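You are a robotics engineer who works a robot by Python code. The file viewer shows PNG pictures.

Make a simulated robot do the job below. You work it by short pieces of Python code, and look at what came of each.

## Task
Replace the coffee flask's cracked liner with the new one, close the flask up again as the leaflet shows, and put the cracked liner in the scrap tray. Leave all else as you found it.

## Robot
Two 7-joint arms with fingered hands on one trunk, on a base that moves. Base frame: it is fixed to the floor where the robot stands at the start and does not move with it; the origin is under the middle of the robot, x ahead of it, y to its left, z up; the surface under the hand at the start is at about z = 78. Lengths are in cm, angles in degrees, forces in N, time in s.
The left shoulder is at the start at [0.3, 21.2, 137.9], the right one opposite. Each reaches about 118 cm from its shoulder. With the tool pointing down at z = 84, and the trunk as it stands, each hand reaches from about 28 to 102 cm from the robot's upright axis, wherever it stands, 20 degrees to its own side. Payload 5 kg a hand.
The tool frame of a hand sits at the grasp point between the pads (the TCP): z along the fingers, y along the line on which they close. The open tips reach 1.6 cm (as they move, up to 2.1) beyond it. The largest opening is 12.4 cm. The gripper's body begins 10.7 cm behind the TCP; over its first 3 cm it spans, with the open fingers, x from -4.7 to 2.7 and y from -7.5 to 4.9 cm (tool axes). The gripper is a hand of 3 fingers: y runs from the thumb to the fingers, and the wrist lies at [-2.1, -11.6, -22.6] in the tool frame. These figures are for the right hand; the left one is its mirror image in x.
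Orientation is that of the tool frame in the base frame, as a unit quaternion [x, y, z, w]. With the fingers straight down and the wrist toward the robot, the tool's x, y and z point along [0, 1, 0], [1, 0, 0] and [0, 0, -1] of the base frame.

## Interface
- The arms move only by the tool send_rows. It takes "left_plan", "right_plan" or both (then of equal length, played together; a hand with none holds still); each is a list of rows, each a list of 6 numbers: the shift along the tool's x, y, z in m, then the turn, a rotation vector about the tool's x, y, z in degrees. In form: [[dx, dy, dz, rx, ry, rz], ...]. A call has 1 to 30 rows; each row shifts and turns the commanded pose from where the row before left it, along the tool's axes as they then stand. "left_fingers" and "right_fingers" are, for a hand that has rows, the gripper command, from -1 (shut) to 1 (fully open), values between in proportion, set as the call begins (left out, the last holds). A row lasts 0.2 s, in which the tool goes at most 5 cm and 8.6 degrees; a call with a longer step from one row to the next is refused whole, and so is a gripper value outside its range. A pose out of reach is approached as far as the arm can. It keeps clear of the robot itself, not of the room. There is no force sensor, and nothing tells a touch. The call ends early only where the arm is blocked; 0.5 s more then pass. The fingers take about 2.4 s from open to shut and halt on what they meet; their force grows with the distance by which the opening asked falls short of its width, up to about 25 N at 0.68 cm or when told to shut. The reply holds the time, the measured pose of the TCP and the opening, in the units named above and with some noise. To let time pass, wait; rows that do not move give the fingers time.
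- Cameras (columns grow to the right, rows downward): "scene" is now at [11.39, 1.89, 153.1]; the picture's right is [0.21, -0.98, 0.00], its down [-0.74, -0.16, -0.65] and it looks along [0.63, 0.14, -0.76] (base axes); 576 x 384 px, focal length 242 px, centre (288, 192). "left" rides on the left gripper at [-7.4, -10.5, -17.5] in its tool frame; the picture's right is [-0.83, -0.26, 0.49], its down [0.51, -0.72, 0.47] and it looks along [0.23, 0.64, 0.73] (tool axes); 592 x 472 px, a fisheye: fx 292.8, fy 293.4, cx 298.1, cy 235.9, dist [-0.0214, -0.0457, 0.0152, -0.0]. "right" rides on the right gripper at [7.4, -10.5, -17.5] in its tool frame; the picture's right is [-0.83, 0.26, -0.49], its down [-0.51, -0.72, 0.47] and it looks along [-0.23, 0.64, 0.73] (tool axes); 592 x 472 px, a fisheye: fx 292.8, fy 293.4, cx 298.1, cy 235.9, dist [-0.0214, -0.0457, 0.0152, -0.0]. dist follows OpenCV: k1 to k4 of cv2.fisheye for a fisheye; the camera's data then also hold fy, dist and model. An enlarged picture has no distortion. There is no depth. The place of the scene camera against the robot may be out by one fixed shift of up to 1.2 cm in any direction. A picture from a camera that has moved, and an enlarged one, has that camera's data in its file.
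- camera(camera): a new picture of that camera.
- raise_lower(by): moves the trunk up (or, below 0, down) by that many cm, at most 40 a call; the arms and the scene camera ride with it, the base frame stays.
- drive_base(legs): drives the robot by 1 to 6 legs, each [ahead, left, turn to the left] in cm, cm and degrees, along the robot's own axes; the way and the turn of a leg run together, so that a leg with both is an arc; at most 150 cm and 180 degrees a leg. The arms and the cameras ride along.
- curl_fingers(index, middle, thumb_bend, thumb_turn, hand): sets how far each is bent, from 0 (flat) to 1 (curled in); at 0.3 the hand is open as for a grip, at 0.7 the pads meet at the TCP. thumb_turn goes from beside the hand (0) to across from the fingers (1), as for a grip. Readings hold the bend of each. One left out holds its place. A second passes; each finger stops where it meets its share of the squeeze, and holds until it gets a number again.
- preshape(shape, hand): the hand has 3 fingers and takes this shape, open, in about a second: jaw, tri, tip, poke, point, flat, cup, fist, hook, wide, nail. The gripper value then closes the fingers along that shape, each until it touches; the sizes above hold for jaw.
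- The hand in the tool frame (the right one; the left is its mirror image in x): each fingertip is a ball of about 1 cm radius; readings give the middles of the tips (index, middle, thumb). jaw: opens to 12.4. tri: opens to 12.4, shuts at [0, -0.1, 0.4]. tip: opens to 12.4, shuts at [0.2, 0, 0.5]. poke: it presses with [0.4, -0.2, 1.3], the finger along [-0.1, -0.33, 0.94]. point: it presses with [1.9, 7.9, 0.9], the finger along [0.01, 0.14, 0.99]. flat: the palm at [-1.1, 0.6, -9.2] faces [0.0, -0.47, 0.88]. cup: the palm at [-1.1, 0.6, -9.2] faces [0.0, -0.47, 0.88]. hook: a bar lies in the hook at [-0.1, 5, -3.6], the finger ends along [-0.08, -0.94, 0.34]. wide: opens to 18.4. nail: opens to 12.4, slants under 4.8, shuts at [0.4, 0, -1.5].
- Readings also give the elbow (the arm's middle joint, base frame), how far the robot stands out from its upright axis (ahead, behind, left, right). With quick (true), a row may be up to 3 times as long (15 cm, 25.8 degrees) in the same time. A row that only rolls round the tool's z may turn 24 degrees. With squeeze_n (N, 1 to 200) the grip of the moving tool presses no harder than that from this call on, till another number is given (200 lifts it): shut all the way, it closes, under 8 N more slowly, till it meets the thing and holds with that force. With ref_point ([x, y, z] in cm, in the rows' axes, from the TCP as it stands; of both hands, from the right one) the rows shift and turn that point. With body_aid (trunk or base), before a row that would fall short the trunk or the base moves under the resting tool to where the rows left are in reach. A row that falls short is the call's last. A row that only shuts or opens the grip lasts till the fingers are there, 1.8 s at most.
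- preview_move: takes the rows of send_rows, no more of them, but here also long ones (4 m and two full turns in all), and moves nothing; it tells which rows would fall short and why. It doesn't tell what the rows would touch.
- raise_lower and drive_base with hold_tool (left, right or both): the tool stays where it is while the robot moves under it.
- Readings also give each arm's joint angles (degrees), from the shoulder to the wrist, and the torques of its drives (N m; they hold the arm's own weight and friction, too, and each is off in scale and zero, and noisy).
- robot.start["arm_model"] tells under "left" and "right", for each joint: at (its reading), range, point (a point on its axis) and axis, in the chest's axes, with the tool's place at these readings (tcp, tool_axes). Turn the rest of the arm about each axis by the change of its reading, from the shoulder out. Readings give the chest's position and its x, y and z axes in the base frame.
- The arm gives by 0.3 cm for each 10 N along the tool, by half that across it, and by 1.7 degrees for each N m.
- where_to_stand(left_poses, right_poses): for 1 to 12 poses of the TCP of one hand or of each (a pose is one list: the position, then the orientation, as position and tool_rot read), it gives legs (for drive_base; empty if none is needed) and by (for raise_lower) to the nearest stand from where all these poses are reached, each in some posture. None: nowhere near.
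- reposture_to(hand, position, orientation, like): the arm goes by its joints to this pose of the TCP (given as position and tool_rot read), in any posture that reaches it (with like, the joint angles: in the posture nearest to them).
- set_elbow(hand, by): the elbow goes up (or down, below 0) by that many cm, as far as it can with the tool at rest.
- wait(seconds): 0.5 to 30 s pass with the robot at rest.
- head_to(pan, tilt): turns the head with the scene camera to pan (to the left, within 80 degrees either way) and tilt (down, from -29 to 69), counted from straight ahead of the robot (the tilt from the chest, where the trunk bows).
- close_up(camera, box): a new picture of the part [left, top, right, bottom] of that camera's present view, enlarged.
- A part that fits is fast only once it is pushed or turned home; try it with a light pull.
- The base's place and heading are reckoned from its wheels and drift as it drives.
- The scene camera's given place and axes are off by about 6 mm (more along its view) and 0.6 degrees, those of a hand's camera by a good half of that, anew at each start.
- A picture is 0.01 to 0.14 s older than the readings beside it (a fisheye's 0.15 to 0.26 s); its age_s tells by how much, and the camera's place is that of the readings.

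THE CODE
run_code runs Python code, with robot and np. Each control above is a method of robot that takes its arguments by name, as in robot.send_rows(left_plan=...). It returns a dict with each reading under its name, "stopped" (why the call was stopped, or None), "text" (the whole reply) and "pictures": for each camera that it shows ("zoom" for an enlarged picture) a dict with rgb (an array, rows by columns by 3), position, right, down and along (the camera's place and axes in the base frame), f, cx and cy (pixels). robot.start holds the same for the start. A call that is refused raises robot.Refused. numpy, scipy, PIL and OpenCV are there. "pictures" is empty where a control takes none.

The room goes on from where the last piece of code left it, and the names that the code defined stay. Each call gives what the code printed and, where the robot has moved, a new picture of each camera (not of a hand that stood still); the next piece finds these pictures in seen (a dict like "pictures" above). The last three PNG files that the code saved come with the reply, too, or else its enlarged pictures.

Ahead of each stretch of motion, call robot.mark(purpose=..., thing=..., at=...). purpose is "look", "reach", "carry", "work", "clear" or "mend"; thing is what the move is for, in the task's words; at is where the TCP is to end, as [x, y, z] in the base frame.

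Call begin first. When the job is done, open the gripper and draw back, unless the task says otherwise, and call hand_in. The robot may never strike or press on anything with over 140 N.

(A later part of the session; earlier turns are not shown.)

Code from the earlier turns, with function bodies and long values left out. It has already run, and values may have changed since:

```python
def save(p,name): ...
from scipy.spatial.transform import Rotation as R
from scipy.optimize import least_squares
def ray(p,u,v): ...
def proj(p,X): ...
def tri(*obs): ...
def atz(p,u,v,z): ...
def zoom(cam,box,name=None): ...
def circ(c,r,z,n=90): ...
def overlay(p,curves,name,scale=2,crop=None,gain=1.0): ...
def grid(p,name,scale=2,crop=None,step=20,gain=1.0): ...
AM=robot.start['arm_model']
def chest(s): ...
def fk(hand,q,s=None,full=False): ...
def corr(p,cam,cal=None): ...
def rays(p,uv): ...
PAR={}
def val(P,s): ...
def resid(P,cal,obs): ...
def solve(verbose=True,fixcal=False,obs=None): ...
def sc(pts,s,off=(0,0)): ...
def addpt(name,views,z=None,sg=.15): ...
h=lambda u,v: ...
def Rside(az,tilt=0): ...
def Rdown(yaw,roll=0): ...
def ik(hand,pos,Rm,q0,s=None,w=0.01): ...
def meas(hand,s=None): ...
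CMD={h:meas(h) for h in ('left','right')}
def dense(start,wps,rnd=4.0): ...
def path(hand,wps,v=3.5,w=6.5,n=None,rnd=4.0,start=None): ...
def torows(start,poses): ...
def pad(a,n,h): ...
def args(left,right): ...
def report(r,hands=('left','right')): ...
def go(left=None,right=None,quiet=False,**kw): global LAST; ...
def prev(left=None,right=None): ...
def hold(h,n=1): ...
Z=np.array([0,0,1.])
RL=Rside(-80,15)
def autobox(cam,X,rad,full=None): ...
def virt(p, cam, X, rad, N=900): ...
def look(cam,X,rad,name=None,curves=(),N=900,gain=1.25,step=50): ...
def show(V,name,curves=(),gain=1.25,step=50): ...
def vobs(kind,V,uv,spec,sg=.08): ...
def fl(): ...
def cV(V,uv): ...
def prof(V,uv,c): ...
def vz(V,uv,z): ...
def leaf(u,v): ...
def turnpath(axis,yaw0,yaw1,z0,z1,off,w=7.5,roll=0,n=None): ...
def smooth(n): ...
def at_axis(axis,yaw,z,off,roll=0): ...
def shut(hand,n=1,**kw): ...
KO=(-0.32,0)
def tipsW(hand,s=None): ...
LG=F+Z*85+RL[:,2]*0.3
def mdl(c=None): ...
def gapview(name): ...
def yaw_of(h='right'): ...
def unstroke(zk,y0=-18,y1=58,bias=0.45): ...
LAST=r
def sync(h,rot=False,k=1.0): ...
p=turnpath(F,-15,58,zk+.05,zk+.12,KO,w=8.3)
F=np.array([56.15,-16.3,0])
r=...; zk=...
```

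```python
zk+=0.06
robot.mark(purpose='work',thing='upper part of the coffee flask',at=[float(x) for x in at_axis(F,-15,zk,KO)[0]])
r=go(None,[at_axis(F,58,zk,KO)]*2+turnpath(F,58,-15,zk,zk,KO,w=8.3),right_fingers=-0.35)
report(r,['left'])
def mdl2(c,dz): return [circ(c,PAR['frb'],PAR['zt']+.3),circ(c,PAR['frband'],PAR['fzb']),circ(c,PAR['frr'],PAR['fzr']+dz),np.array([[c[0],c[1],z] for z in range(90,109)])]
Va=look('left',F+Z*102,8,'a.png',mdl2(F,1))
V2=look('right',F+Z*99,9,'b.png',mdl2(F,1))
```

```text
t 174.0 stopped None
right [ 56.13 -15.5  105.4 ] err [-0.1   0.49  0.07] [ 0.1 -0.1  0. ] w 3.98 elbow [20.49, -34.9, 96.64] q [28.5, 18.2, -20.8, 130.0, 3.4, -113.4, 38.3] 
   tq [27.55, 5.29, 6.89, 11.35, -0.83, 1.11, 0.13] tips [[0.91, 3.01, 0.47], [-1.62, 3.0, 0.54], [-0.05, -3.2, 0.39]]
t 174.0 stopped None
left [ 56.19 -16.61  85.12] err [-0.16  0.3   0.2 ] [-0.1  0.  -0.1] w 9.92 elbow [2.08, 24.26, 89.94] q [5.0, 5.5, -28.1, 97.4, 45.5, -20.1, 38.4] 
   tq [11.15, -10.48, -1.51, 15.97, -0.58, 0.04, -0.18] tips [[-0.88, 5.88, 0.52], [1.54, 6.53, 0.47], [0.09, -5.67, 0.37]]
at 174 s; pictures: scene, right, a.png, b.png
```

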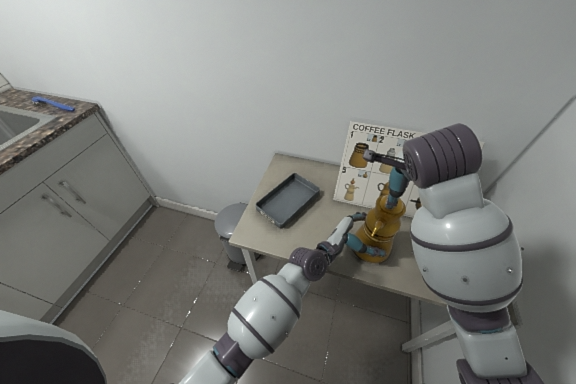

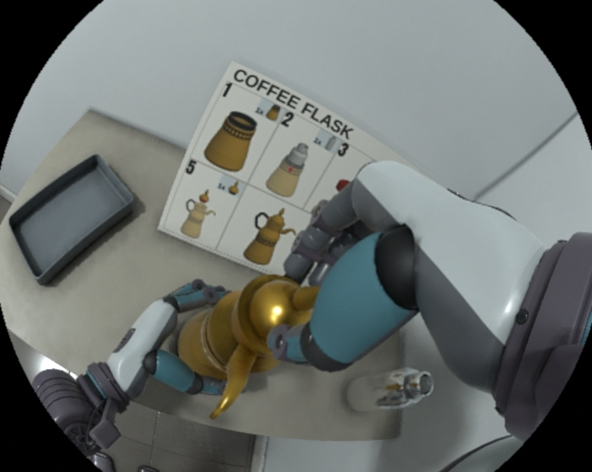

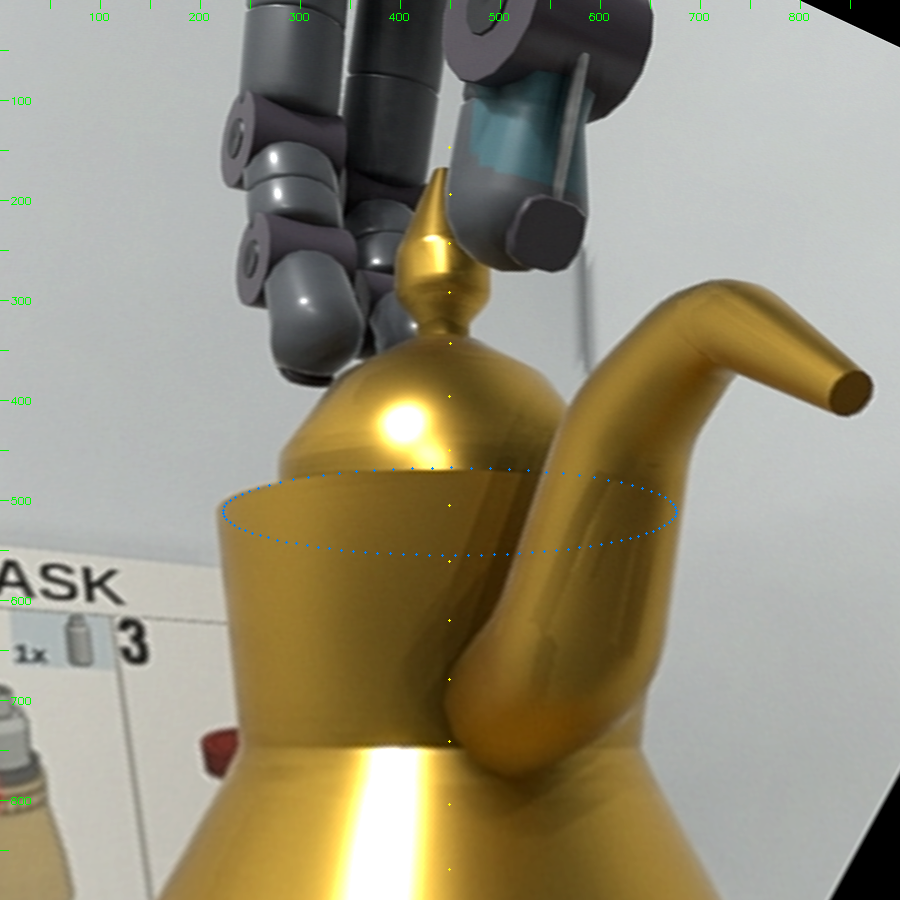

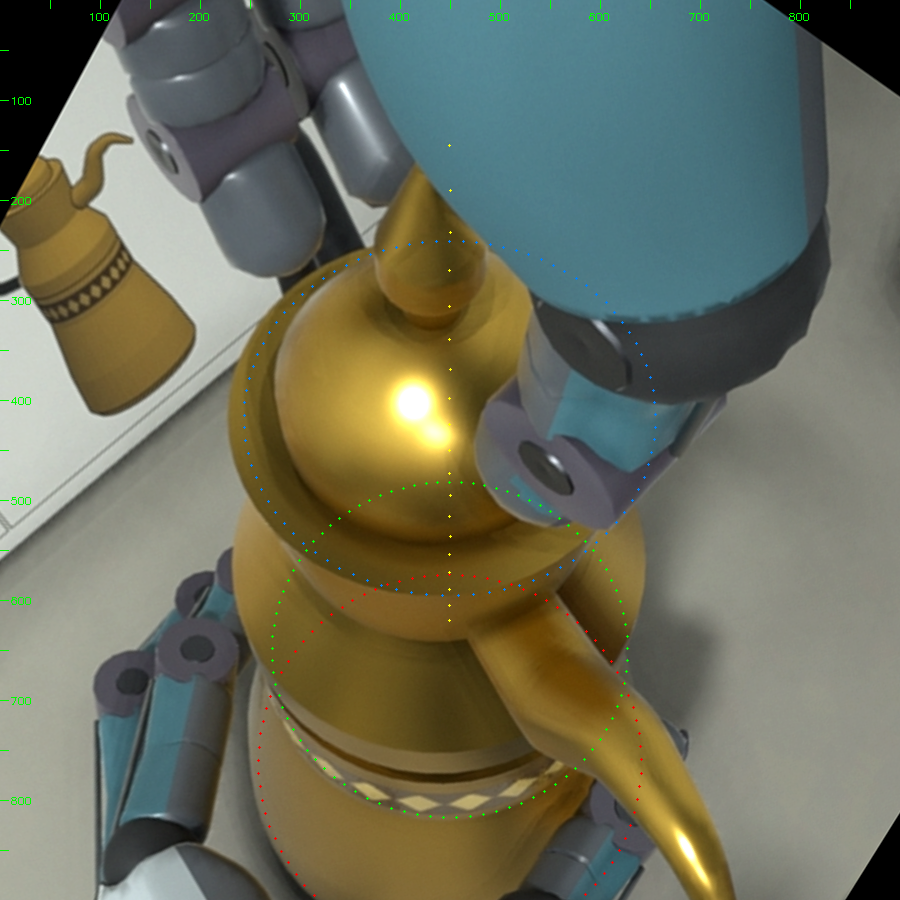

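```python
print(LAST['robot x, y, heading'],LAST['chest position'],LAST['chest axes'])
sync('right',k=0.9)
F=np.array([56.3,-16.2,0]);KO=(-0.2,0.0);zk=105.35
robot.mark(purpose='work',thing='upper part of the coffee flask',at=[float(x) for x in at_axis(F,56,zk+.55,KO)[0]])
r=go(None,[at_axis(F,-15,zk,KO)],quiet=True)
r=go(None,hold('right',1),right_fingers=-1)
p=turnpath(F,-15,56,zk+.05,zk+.12,KO,w=8.3)
for i,d in ((-3,.3),(-2,.7),(-1,1)): p[i]=(p[i][0]+Z*.45*d,p[i][1])
r=go(None,p);print(r['stands out'],r['left_position'],r['robot x, y, heading'])
V4=gapview('a.png')
```

```text
[-0.09, 0.21, -0.1] [-1.69, 0.04, 138.07] [[0.9929, -0.0001, -0.1187], [0.0, 1.0, -0.0003], [0.1187, 0.0002, 0.9929]]
t 176.3 stopped None
right [ 56.28 -16.15 105.27] err [-0.07 -0.14 -0.08] [-0.  -0.3  0.1] w 0.64 elbow [20.33, -35.33, 96.71] q [28.5, 18.6, -20.3, 129.7, 3.8, -112.8, 37.8] 
   tq [25.6, 5.25, 6.37, 11.9, -0.47, 0.63, 0.17] tips [[0.88, 1.04, 0.48], [-1.53, 1.13, 0.47], [0.07, -1.6, 0.36]]
t 179.0 stopped None
right [ 56.11 -16.24 105.41] err [-0.02 -0.15 -0.51] [ 0.   0.1 -0.3] w 0.42 elbow [20.42, -44.66, 101.19] q [31.4, 30.6, -13.8, 120.2, 58.6, -95.2, -16.0] 
   tq [36.92, 10.03, 14.53, 15.24, 1.57, 2.82, 0.45] tips [[0.81, 1.15, 0.49], [-1.56, 1.01, 0.37], [0.15, -1.42, 0.24]]
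[64.8, 26.0, 31.6, 53.7] [56.35, -16.67, 85.24] [-0.09, 0.21, -0.1]
at 179 s; pictures: scene, right, a.png
```

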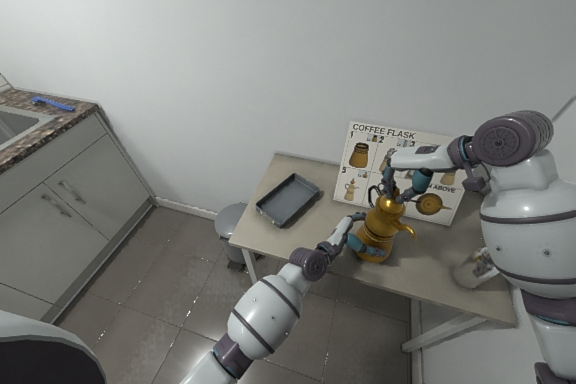

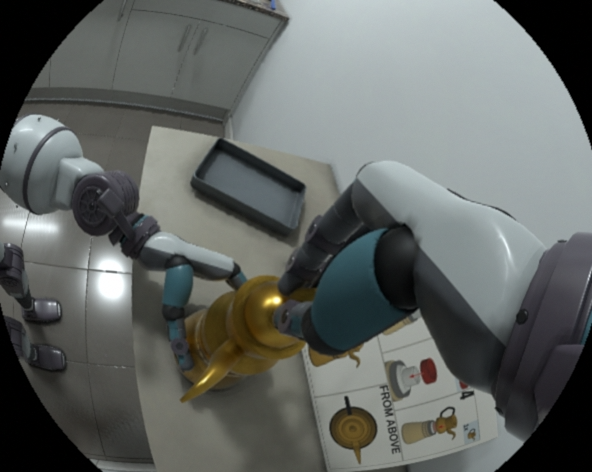

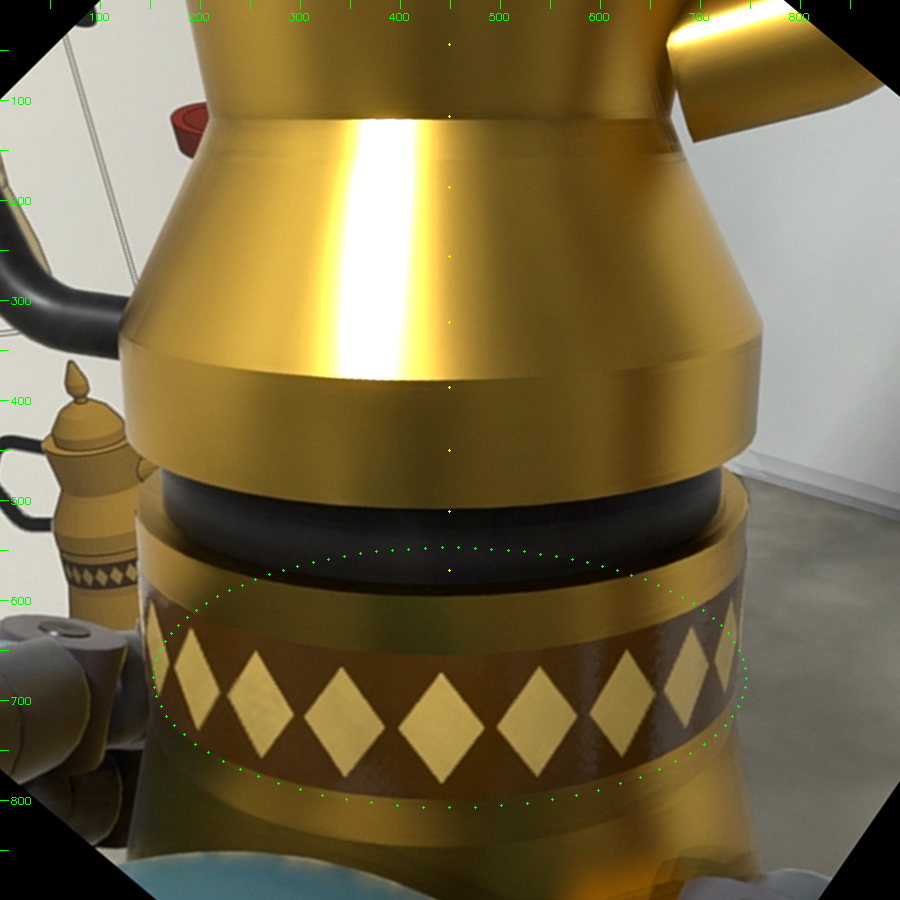

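```python
for i in range(2):
    zk+=0.05
    r=unstroke(zk,y0=-15,y1=54);print(r['stands out'])
    V4=gapview('abc'[i]+'.png')
    if r['right_position'][2]-CMD['right'][0][2]>-0.26: print('free?');break
    if r['stands out'][3]>54.5: break
```

```text
t 186.3 stopped None
right [ 56.06 -16.29 105.52] err [-0.08 -0.21 -0.45] [-0.1 -0.3 -0.3] w 0.73 elbow [20.3, -44.7, 101.52] q [30.8, 30.8, -14.0, 120.7, 57.2, -94.5, -14.3] 
   tq [37.39, 10.24, 14.77, 15.17, 1.28, 2.83, 0.34] tips [[0.93, 1.17, 0.43], [-1.6, 1.16, 0.51], [0.17, -1.35, 0.35]]
left z [56.32, -16.73, 85.25]
[64.8, 26.0, 31.7, 53.9]
t 193.4 stopped None
right [ 56.04 -15.87 105.92] err [-0.1   0.21 -0.1 ] [ 0.1 -0.1  0.1] w 0.72 elbow [20.63, -45.31, 101.72] q [31.4, 31.0, -14.2, 120.9, 57.8, -94.6, -14.0] 
   tq [30.72, 10.99, 11.13, 11.33, 0.47, 1.43, 0.24] tips [[0.9, 1.09, 0.4], [-1.73, 1.19, 0.39], [0.12, -1.24, 0.32]]
left z [56.28, -16.67, 85.19]
[64.7, 26.0, 31.9, 54.0]
free?
at 193 s; pictures: scene, right, left, a.png, b.png
```

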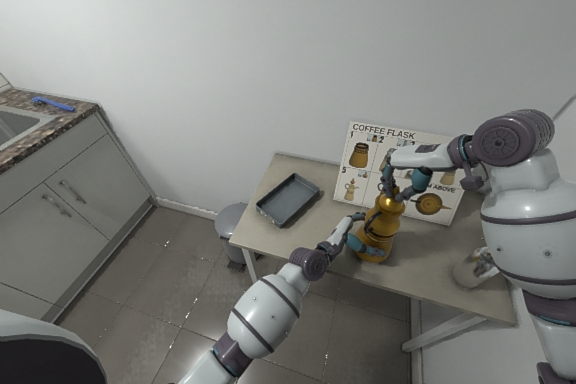

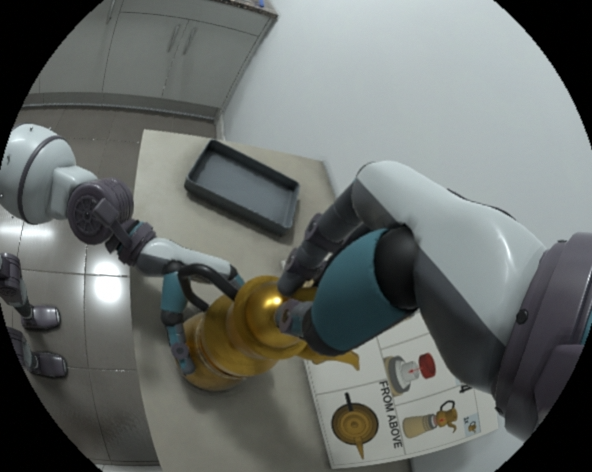

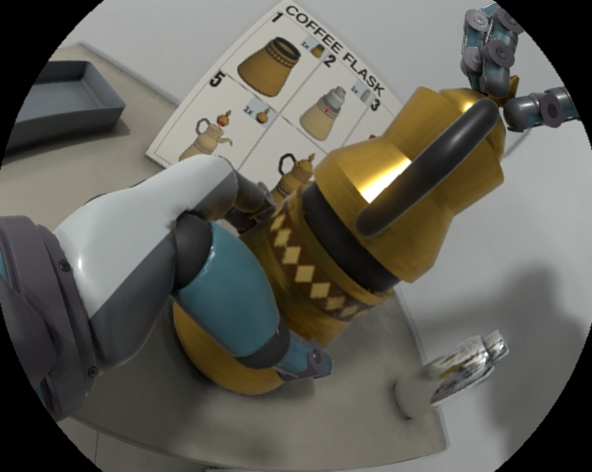

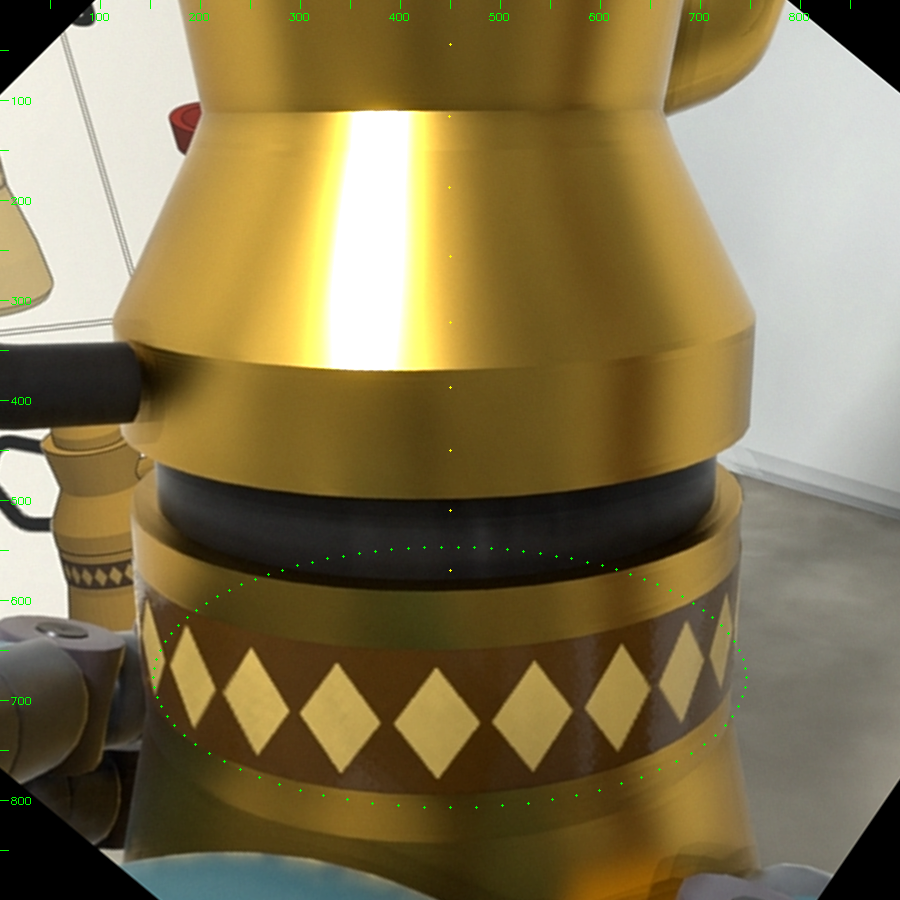

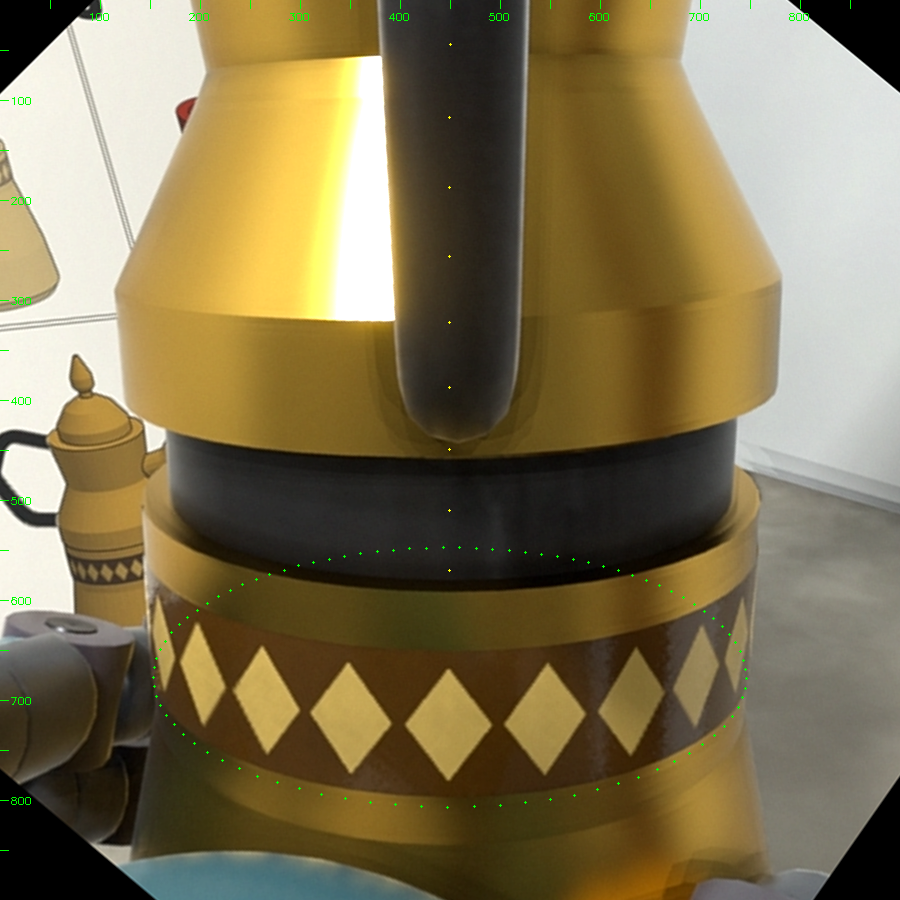

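```python
def jac(hand,q):
    p,T=fk(hand,q,LAST);J=np.zeros((6,7))
    for i in range(7):
        d=np.array(q,float);d[i]+=.1;p2,T2=fk(hand,d,LAST);J[:3,i]=(p2-p)/.1;J[3:,i]=np.degrees(R.from_matrix(T2@T.T).as_rotvec())/.1
    return p,T,J
def sim(hand,poses,q=None,W=np.ones(7),show=True):
    q=np.array(q if q is not None else LAST[hand+'_joint angles'],float);out=[]
    for pos,M in poses:
        for it in range(3):
            p,T,J=jac(hand,q);e=np.r_[pos-p,np.degrees(R.from_matrix(M@T.T).as_rotvec())]
            Wi=np.diag(1/W);q=q+Wi@J.T@np.linalg.solve(J@Wi@J.T+1e-6*np.eye(6),e)
        o=fk(hand,q,LAST,True);out.append((q.copy(),o[2][3],o[2][5]))
    if show:
        for (pos,M),(qq,el,wr) in list(zip(poses,out))[::max(1,len(poses)//6)]+[(poses[-1],out[-1])]: print(pos.round(1),qq.round(0),'elbow',el.round(1),'wrist',wr.round(1))
    return out
# check against a stroke that was really run: ended at q [31.4,30.6,-13.8,120.2,58.6,-95.2,-16.0]
sim('right',turnpath(F,-15,56,105.35,105.4,KO),[28.5,18.6,-20.3,129.7,3.8,-112.8,37.8]);print()
TOPS=np.array([61.5,-35.0,0])
c0=CMD['right']
wp=[(c0[0]+Z*2,c0[1],1.0),at_axis(F,40,111.3,KO)+(2.0,),at_axis(TOPS+[-1,3,0],10,108,KO)+(5,),at_axis(TOPS,8,93.5,KO)]
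pr=path('right',wp,v=2.5,w=5)
print(len(pr));sim('right',pr);prev(None,pr)
```

```text
[ 56.3 -16.  105.4] [  28.   19.  -20.  130.    6. -112.   36.] elbow [ 20.2 -35.5  96.8] wrist [ 44.6 -15.6 127.9]
[ 56.3 -16.  105.4] [  28.   21.  -18.  130.   15. -107.   29.] elbow [ 19.5 -37.6  97.2] wrist [ 44.7 -18.  127.9]
[ 56.3 -16.  105.4] [  27.   24.  -16.  129.   26. -102.   19.] elbow [ 19.  -39.9  98. ] wrist [ 45.5 -20.8 127.9]
[ 56.2 -16.  105.4] [ 28.  27. -14. 127.  37. -98.   8.] elbow [ 19.  -42.   99.1] wrist [ 46.9 -23.3 127.9]
[ 56.2 -16.1 105.4] [ 29.  29. -13. 124.  48. -95.  -4.] elbow [ 19.6 -43.6 100.3] wrist [ 49.  -25.4 127.9]
[ 56.1 -16.1 105.4] [ 31.  30. -14. 120.  57. -95. -14.] elbow [ 20.5 -44.6 101.3] wrist [ 51.  -26.7 127.9]
[ 56.1 -16.1 105.4] [ 31.  30. -14. 120.  59. -95. -17.] elbow [ 20.7 -44.7 101.5] wrist [ 51.4 -26.9 128. ]

19
[ 56.1 -16.1 106.8] [ 32.  31. -14. 121.  58. -95. -13.] elbow [ 21.3 -45.  102.1] wrist [ 51.1 -26.7 129.4]
[ 56.2 -16.2 110.5] [ 35.  30. -14. 124.  54. -99.  -3.] elbow [ 23.  -44.6 102.8] wrist [ 49.4 -25.8 133. ]
[ 57.5 -20.7 110.3] [ 33.  32. -10. 125.  48. -99.   5.] elbow [ 21.3 -46.  102.7] wrist [ 48.6 -28.5 132.9]
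[ 59.3 -27.4 108.9] [ 29.  34.  -6. 123.  43. -97.   9.] elbow [ 18.7 -47.9 102.7] wrist [ 48.9 -33.1 131.5]
[ 60.6 -32.3 104.9] [ 25.  35.  -3. 119.  38. -93.  11.] elbow [ 15.6 -48.6 101.7] wrist [ 49.6 -36.3 127.4]
[ 61.2 -33.9  98.1] [ 19.  34.  -2. 115.  35. -85.   9.] elbow [ 12.2 -48.  100. ] wrist [ 50.  -37.7 120.6]
[ 61.5 -34.8  93.5] [ 16.  33.  -2. 112.  33. -79.   7.] elbow [ 10.4 -47.4  99.1] wrist [ 50.3 -38.5 116.1]
[ 61.5 -34.8  93.5] [ 16.  33.  -2. 112.  33. -79.   7.] elbow [ 10.4 -47.4  99.1] wrist [ 50.3 -38.5 116.1]
every row is in reach
right fingertips at the last pose, as now bent (base frame): [[62.2, -33.7, 93.1], [62.8, -36.3, 93.1], [60.0, -34.8, 93.2]]
at 193 s; pictures: scene
```

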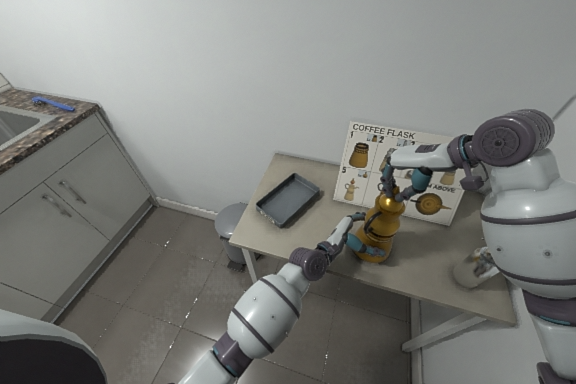

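```python
def lower_elbow(hand,q,dz):
    q=np.array(q,float);p0,T0=fk(hand,q,LAST);z0=fk(hand,q,LAST,True)[2][3][2]
    for it in range(400):
        p,T,J=jac(hand,q);n=np.linalg.svd(J)[2][-1];z=fk(hand,q,LAST,True)[2][3][2]
        g=(fk(hand,q+n*.1,LAST,True)[2][3][2]-z)/.1
        if abs(z-z0-dz)<.05 or abs(g)<.01: break
        q+=n*np.clip((z0+dz-z)/g,-1,1)
        p,T,J=jac(hand,q);q+=np.linalg.pinv(J)@np.r_[p0-p,np.degrees(R.from_matrix(T0@T.T).as_rotvec())]
    return q
for dz in (-4,-5.5):
    q=lower_elbow('right',LAST['right_joint angles'],dz);print('dz',dz,q.round(0))
    o=sim('right',pr,q)
    N=np.array([51.3,-44.3,0]);s=pr[-1]
    p2=path('right',[at_axis(TOPS,8,104,KO),at_axis(F,15,104,KO),at_axis(F,15,96,KO),at_axis(F,15,112,KO),at_axis(N,0,104,KO),at_axis(N,0,94,KO),at_axis(N,0,111,KO),at_axis(F,15,112,KO)],start=s,rnd=1)
    oo=sim('right',p2,o[-1][0],show=False);print('later: min elbow y',min(x[1][1] for x in oo).round(1),'min q6',min(x[0][5] for x in oo).round(0))
```

```text
dz -4 [  29.   20.   -6.  121.   51. -104.  -21.]
[ 56.1 -16.1 106.8] [  30.   20.   -6.  121.   51. -105.  -20.] elbow [ 21.5 -37.3  98.1] wrist [ 51.1 -26.7 129.4]
[ 56.2 -16.2 110.5] [  33.   19.   -6.  124.   47. -108.  -11.] elbow [ 23.4 -36.6  98.9] wrist [ 49.4 -25.8 133. ]
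[ 57.5 -20.7 110.3] [  31.   21.   -2.  125.   40. -108.   -4.] elbow [ 22.1 -37.9  98.7] wrist [ 48.6 -28.5 132.9]
[ 59.3 -27.4 108.9] [  29.   23.    2.  123.   35. -105.   -1.] elbow [ 20.2 -39.8  98.5] wrist [ 48.9 -33.1 131.5]
[ 60.6 -32.3 104.9] [  25.   23.    5.  119.   30. -100.    1.] elbow [ 17.2 -40.5  97.5] wrist [ 49.6 -36.3 127.4]
[ 61.2 -33.9  98.1] [ 19.  23.   6. 115.  28. -91.  -2.] elbow [ 13.4 -39.9  95.8] wrist [ 50.  -37.7 120.6]
[ 61.5 -34.8  93.5] [ 17.  22.   6. 112.  27. -86.  -4.] elbow [ 11.3 -39.4  95. ] wrist [ 50.3 -38.5 116.1]
[ 61.5 -34.8  93.5] [ 17.  22.   6. 112.  27. -86.  -4.] elbow [ 11.3 -39.4  95. ] wrist [ 50.3 -38.5 116.1]
later: min elbow y -45.1 min q6 -113.0
dz -5.5 [  29.   14.   -2.  121.   46. -109.  -26.]
[ 56.1 -16.1 106.8] [  30.   14.   -2.  121.   47. -110.  -25.] elbow [ 21.8 -32.5  96.6] wrist [ 51.1 -26.7 129.4]
[ 56.2 -16.2 110.5] [  32.   13.   -2.  124.   42. -113.  -16.] elbow [ 23.7 -31.7  97.5] wrist [ 49.4 -25.8 133. ]
[ 57.5 -20.7 110.3] [  31.   14.    2.  125.   35. -112.  -10.] elbow [ 22.7 -33.   97.2] wrist [ 48.6 -28.5 132.9]
[ 59.3 -27.4 108.9] [  29.   16.    6.  123.   30. -109.   -7.] elbow [ 21.1 -34.9  97. ] wrist [ 48.9 -33.1 131.5]
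[ 60.6 -32.3 104.9] [  26.   17.    9.  119.   25. -103.   -6.] elbow [ 18.4 -35.7  96. ] wrist [ 49.6 -36.3 127.4]
[ 61.2 -33.9  98.1] [ 20.  16.  10. 115.  24. -94.  -8.] elbow [ 14.5 -35.2  94.3] wrist [ 50.  -37.7 120.6]
[ 61.5 -34.8  93.5] [ 18.  16.  10. 112.  23. -89. -10.] elbow [ 12.3 -34.8  93.6] wrist [ 50.3 -38.5 116.1]
[ 61.5 -34.8  93.5] [ 18.  16.  10. 112.  23. -89. -10.] elbow [ 12.3 -34.8  93.6] wrist [ 50.3 -38.5 116.1]
later: min elbow y -40.4 min q6 -116.0
at 193 s; pictures: none, as the robot has not moved
```

```python
robot.mark(purpose='carry',thing='upper part of the coffee flask, with its lid',at=[float(x) for x in pr[-1][0]])
r=robot.set_elbow(hand='right',by=-4.2);LAST=r;report(r,['right'])
print(r['stands out'])
pr1=path('right',[(CMD['right'][0]+Z*2,CMD['right'][1],1.0),at_axis(F,42,111.0,KO)],v=2,w=4)
r=go(None,pr1);print(r['stands out'])
Va=look('left',F+Z*97,11,'a.png',mdl())
```

```text
t 194.4 stopped None
right [ 56.02 -15.82 105.97] err [-0.12  0.26 -0.05] [ 0.3 -0.2 -0. ] w 0.71 elbow [21.25, -36.9, 97.45] q [29.2, 19.6, -5.5, 120.9, 50.8, -104.7, -21.3] 
   tq [29.77, 8.81, 7.18, 12.06, 0.54, 1.23, 0.21] tips [[0.9, 1.09, 0.4], [-1.73, 1.19, 0.39], [0.12, -1.24, 0.32]]
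[64.7, 26.0, 31.9, 44.7]
t 196.3 stopped None
right [ 56.   -16.04 110.99] err [-0.17  0.01 -0.01] [0.5 0.2 0.1] w 0.78 elbow [23.04, -43.92, 102.77] q [34.8, 29.3, -13.0, 124.9, 52.4, -100.2, -0.7] 
   tq [31.23, 10.19, 10.97, 10.41, 0.23, 1.76, 0.15] tips [[0.85, 0.89, 0.48], [-1.67, 1.35, 0.51], [-0.13, -1.29, 0.18]]
[64.7, 26.0, 32.0, 52.7]
at 196 s; pictures: scene, right, a.png
```

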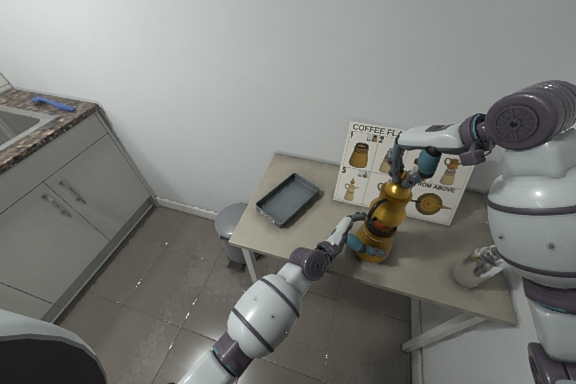

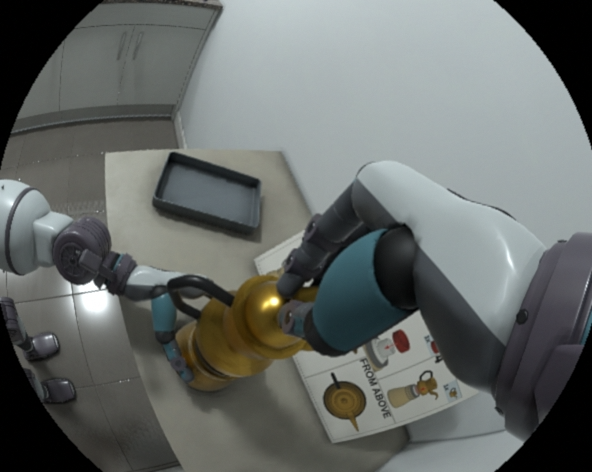

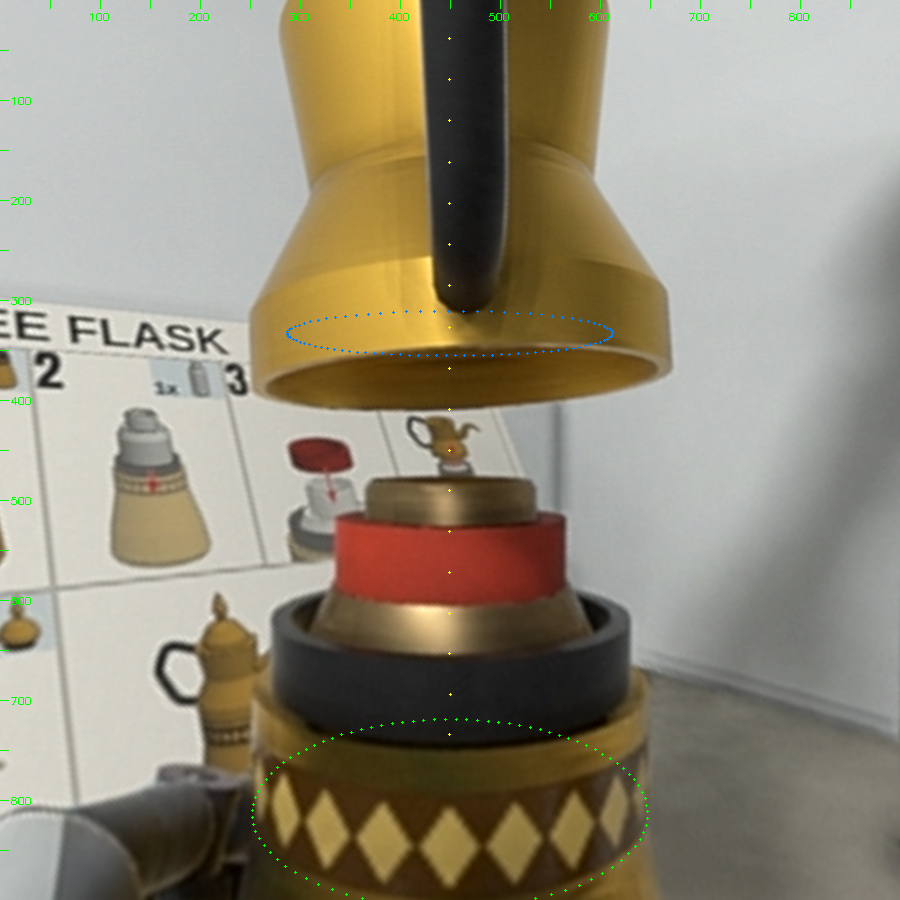

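```python
def fake(dx,dy):
    s=dict(LAST);s['chest position']=list(np.array(LAST['chest position'])+[dx,dy,0]);return s
def elbow_for(pos,M,s,q6=-98):
    # lowest elbow that keeps the wrist bend within q6
    q=np.array([30,15,-5,115,30,-100,0.]);rg=np.array(AM['right']['range'])
    def f(q):
        o=fk('right',q,s,True);return np.r_[o[0]-pos,np.degrees(R.from_matrix(o[1]@M.T).as_rotvec())*.5,max(0,q6-q[5]),.02*(q[1]-8)]
    r=least_squares(f,q);o=fk('right',r.x,s,True);return o[2][3].round(0).tolist(),int(r.x[5]),int(r.x[1])
N=np.array([51.3,-44.3,0])
for dx,dy in ((0,0),(-10,10),(-15,10),(-20,8),(-20,14)):
    s=fake(dx,dy);print((dx,dy))
    for nm,(pos,M) in dict(flask111=at_axis(F,20,111,KO),y80=at_axis(F,80,105,KO),ym40=at_axis(F,-35,105,KO),n94=at_axis(N,0,94,KO),n102=at_axis(N,0,102,KO),n110=at_axis(N,0,110,KO),top=at_axis(TOPS,8,104,KO),tray=at_axis([69.5,15],20,96,KO)).items(): print('   ',nm,elbow_for(pos,M,s))
    print('    left',ik('left',LG,RL,np.array(LAST['left_joint angles']),s))
```

```text
(0, 0)
    flask111 ([24.0, -49.0, 106.0], -98, 36)
    y80 ([23.0, -46.0, 104.0], -98, 32)
    ym40 ([15.0, 2.0, 98.0], -98, -28)
    n94 ([7.0, -30.0, 91.0], -95, 8)
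    n102 ([6.0, -43.0, 95.0], -98, 25)
    n110 ([7.0, -54.0, 103.0], -98, 41)
    top ([17.0, -41.0, 97.0], -98, 23)
    tray ([35.0, -25.0, 105.0], -81, 8)
    left (array([  5.1,   5.6, -28.3,  97. ,  45.7, -19.9,  38.2]), np.float64(0.0), array([ 2.1, 24.1, 90. ]), array([41.1,  3.1, 88.7]))
(-10, 10)
    flask111 ([15.0, -34.0, 104.0], -98, 29)
    y80 ([17.0, -38.0, 109.0], -98, 34)
    ym40 ([15.0, 2.0, 99.0], -98, -16)
    n94 ([11.0, -20.0, 95.0], -93, 8)
    n102 ([9.0, -29.0, 98.0], -98, 20)
    n110 ([7.0, -40.0, 103.0], -98, 35)
    top ([18.0, -23.0, 101.0], -98, 12)
    tray ([25.0, -16.0, 105.0], -76, 8)
    left (array([ 18.3,  -4.8, -30.1,  77.9,  44.5, -16.9,  36.9]), np.float64(0.01), array([ 2.9, 25.3, 92. ]), array([41.1,  3.1, 88.7]))
(-15, 10)
    flask111 ([14.0, -30.0, 104.0], -98, 24)
    y80 ([16.0, -35.0, 110.0], -98, 31)
    ym40 ([13.0, -3.0, 99.0], -98, -11)
    n94 ([10.0, -20.0, 97.0], -90, 8)
    n102 ([11.0, -24.0, 99.0], -98, 13)
    n110 ([7.0, -37.0, 104.0], -98, 31)
    top ([18.0, -19.0, 103.0], -95, 8)
    tray ([24.0, -15.0, 109.0], -70, 8)
    left (array([ 25.5,  -3.8, -32.8,  70. ,  51.3, -14. ,  35.4]), np.float64(0.02), array([ 3.5, 26.1, 93.8]), array([41.1,  3.1, 88.7]))
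(-20, 8)
    flask111 ([13.0, -26.0, 105.0], -98, 16)
    y80 ([15.0, -33.0, 112.0], -98, 26)
    ym40 ([10.0, -9.0, 101.0], -98, -5)
    n94 ([7.0, -22.0, 99.0], -87, 8)
    n102 ([11.0, -22.0, 102.0], -95, 8)
    n110 ([7.0, -34.0, 105.0], -98, 25)
    top ([15.0, -21.0, 106.0], -90, 8)
    tray ([23.0, -17.0, 117.0], -59, 8)
    left (array([ 32.6,  -1.3, -36.5,  62.6,  66.8, -11.4,  26.8]), np.float64(0.07), array([ 3.8, 25.9, 96.2]), array([41. ,  3.1, 88.8]))
(-20, 14)
    flask111 ([12.0, -23.0, 105.0], -98, 18)
    y80 ([14.0, -31.0, 114.0], -98, 30)
    ym40 ([11.0, -7.0, 101.0], -98, 0)
    n94 ([11.0, -16.0, 102.0], -87, 8)
    n102 ([14.0, -16.0, 105.0], -94, 8)
    n110 ([9.0, -28.0, 106.0], -98, 24)
    top ([17.0, -16.0, 108.0], -90, 8)
    tray ([21.0, -12.0, 112.0], -65, 8)
    left (array([ 36.3,  -4.9, -42.2,  56.5,  59.9,  -6.2,  36.4]), np.float64(0.07), array([ 6.1, 28.7, 98. ]), array([41. ,  3.1, 88.8]))
at 196 s; pictures: none, as the robot has not moved
```

```python
robot.mark(purpose='carry',thing='upper part of the coffee flask, with its lid',at=[float(x) for x in CMD['right'][0]])
r=robot.drive_base(legs=[[-14,11,0]],hold_tool='both');LAST=r;report(r)
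print(r['text'])
Va=look('left',F+Z*94,13,'a.png',mdl())
```

```text
t 200.6 stopped None
left [ 55.99 -16.92  85.22] err [-0.36 -0.01  0.3 ] [-0.1 -0.1 -0.2] w 9.96 elbow [3.22, 26.1, 93.44] q [24.1, -5.0, -32.1, 71.2, 48.7, -14.5, 36.1] 
   tq [24.9, -14.2, 2.29, 17.63, -0.81, 0.89, 0.0] tips [[-0.98, 5.8, 0.56], [1.47, 6.42, 0.48], [-0.07, -5.8, 0.36]]
right [ 55.95 -16.06 111.  ] err [-0.22 -0.01  0.  ] [-0.2 -0.1 -0. ] w 0.78 elbow [14.14, -34.49, 107.8] q [44.6, 31.9, -11.1, 100.1, 56.5, -94.3, -17.6] 
   tq [40.09, 13.13, 12.1, 12.57, 0.65, 1.58, 0.16] tips [[0.85, 0.89, 0.48], [-1.74, 1.36, 0.46], [0.04, -1.32, 0.13]]
time: 200.6
left_position: [55.99, -16.92, 85.22]
left_tool_rot: [0.511, 0.606, -0.392, 0.467]
left_width: 9.96
left_shape: jaw
left_bend: [0.39, 0.35, 0.41, 0.98]
left_fingertips: [[-0.98, 5.8, 0.56], [1.47, 6.42, 0.48], [-0.07, -5.8, 0.36]]
left_joint angles: [24.1, -5.0, -32.1, 71.2, 48.7, -14.5, 36.1]
left_joint torques: [24.9, -14.2, 2.29, 17.63, -0.81, 0.89, 0.0]
left_elbow: [3.22, 26.1, 93.44]
right_position: [55.95, -16.06, 111.0]
right_tool_rot: [0.407, 0.914, -0.001, 0.001]
right_width: 0.78
right_shape: jaw
right_bend: [0.7, 0.69, 0.67, 1.0]
right_fingertips: [[0.85, 0.89, 0.48], [-1.74, 1.36, 0.46], [0.04, -1.32, 0.13]]
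right_joint angles: [44.6, 31.9, -11.1, 100.1, 56.5, -94.3, -17.6]
right_joint torques: [40.09, 13.13, 12.1, 12.57, 0.65, 1.58, 0.16]
right_elbow: [14.14, -34.49, 107.8]
trunk travel left (down, up): [-56.4, 0.0]
robot x, y, heading: [-13.71, 11.02, -0.3]
stands out: [78.6, 26.0, 28.2, 54.7]
chest position: [-15.81, 11.06, 138.05]
chest axes: [[0.9932, -0.0002, -0.1164], [0.0003, 1.0, 0.0004], [0.1164, -0.0004, 0.9932]]
head pan, tilt: [12.2, 49.6]
at 201 s; pictures: scene, a.png
```

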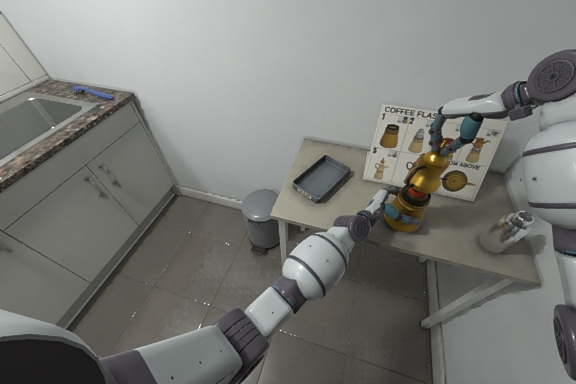

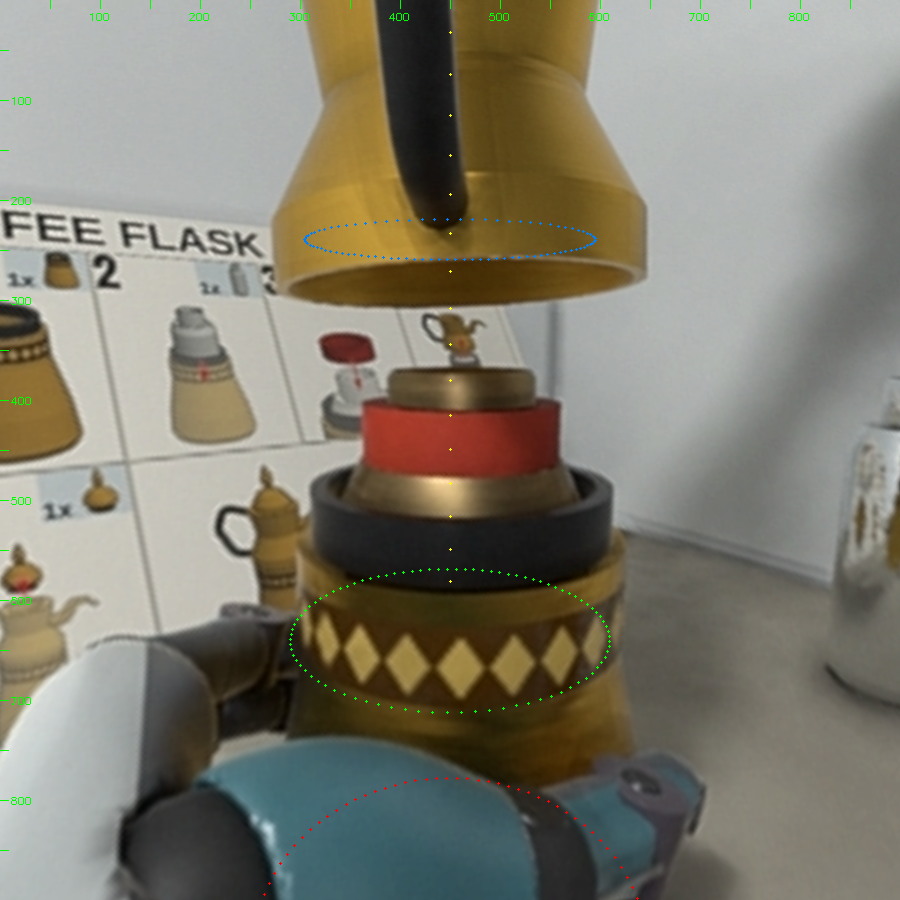

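```python
sync('right');sync('left')
wp=[at_axis(TOPS+[-1,2,0],12,109,KO)+(6,),at_axis(TOPS,8,93.6,KO)]
pr=path('right',wp,v=2.6,w=5)
o=sim('right',pr)
robot.mark(purpose='carry',thing='upper part of the coffee flask, with its lid',at=[float(x) for x in pr[-1][0]])
if min(x[1][1] for x in o)>-43:
    r=go(None,pr);print(r['stands out'])
    Va=look('left',TOPS+Z*86,12,'a.png',[circ(TOPS,4.75,78.3)])
    V2=look('right',TOPS+Z*83,12,'b.png',[circ(TOPS,4.75,78.3)])
    V3=look('scene',TOPS+Z*85,14,'c.png',[circ(TOPS,4.75,78.3)])
```

```text
[ 56.2 -16.8 110.9] [ 44.  32. -11. 100.  56. -94. -17.] elbow [ 13.9 -35.1 107.7] wrist [ 48.8 -26.  133.5]
[ 57.2 -20.8 110.4] [ 43.  34.  -9.  99.  53. -92. -14.] elbow [ 13.  -36.2 107.8] wrist [ 48.8 -28.9 133. ]
[ 58.5 -25.5 109.9] [ 43.  35.  -7.  96.  50. -91. -11.] elbow [ 12.2 -37.3 108.1] wrist [ 48.9 -32.3 132.4]
[ 59.7 -29.9 108.9] [ 42.  36.  -5.  94.  45. -88.  -7.] elbow [ 11.5 -38.1 108.2] wrist [ 49.2 -35.2 131.4]
[ 60.6 -32.9 105.6] [ 40.  36.  -4.  91.  43. -85.  -6.] elbow [ 10.5 -38.2 107.5] wrist [ 49.6 -37.2 128.2]
[ 61.  -33.9 100.9] [ 37.  35.  -4.  88.  41. -80.  -7.] elbow [  9.2 -37.7 106. ] wrist [ 50.  -38.  123.4]
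[ 61.3 -34.5  96. ] [ 35.  34.  -4.  85.  40. -75.  -7.] elbow [  8.2 -36.9 104.6] wrist [ 50.2 -38.3 118.6]
[ 61.5 -34.8  93.6] [ 34.  34.  -4.  84.  39. -73.  -8.] elbow [  7.7 -36.5 104. ] wrist [ 50.3 -38.5 116.2]
[ 61.5 -34.8  93.6] [ 34.  34.  -4.  84.  39. -73.  -8.] elbow [  7.7 -36.5 104. ] wrist [ 50.3 -38.5 116.2]
t 203.9 stopped None
right [ 61.41 -34.77  93.64] err [-0.06  0.03  0.04] [ 0.  -0.2  0. ] w 0.82 elbow [7.84, -36.81, 104.36] q [34.1, 34.1, -4.4, 83.7, 39.4, -72.8, -7.8] 
   tq [36.91, 21.13, 11.4, 16.36, 0.32, 1.7, 0.19] tips [[0.85, 0.89, 0.48], [-1.57, 1.28, 0.41], [0.04, -1.32, 0.13]]
[82.3, 26.0, 28.3, 57.6]
at 204 s; pictures: scene, right, a.png, b.png, c.png
```

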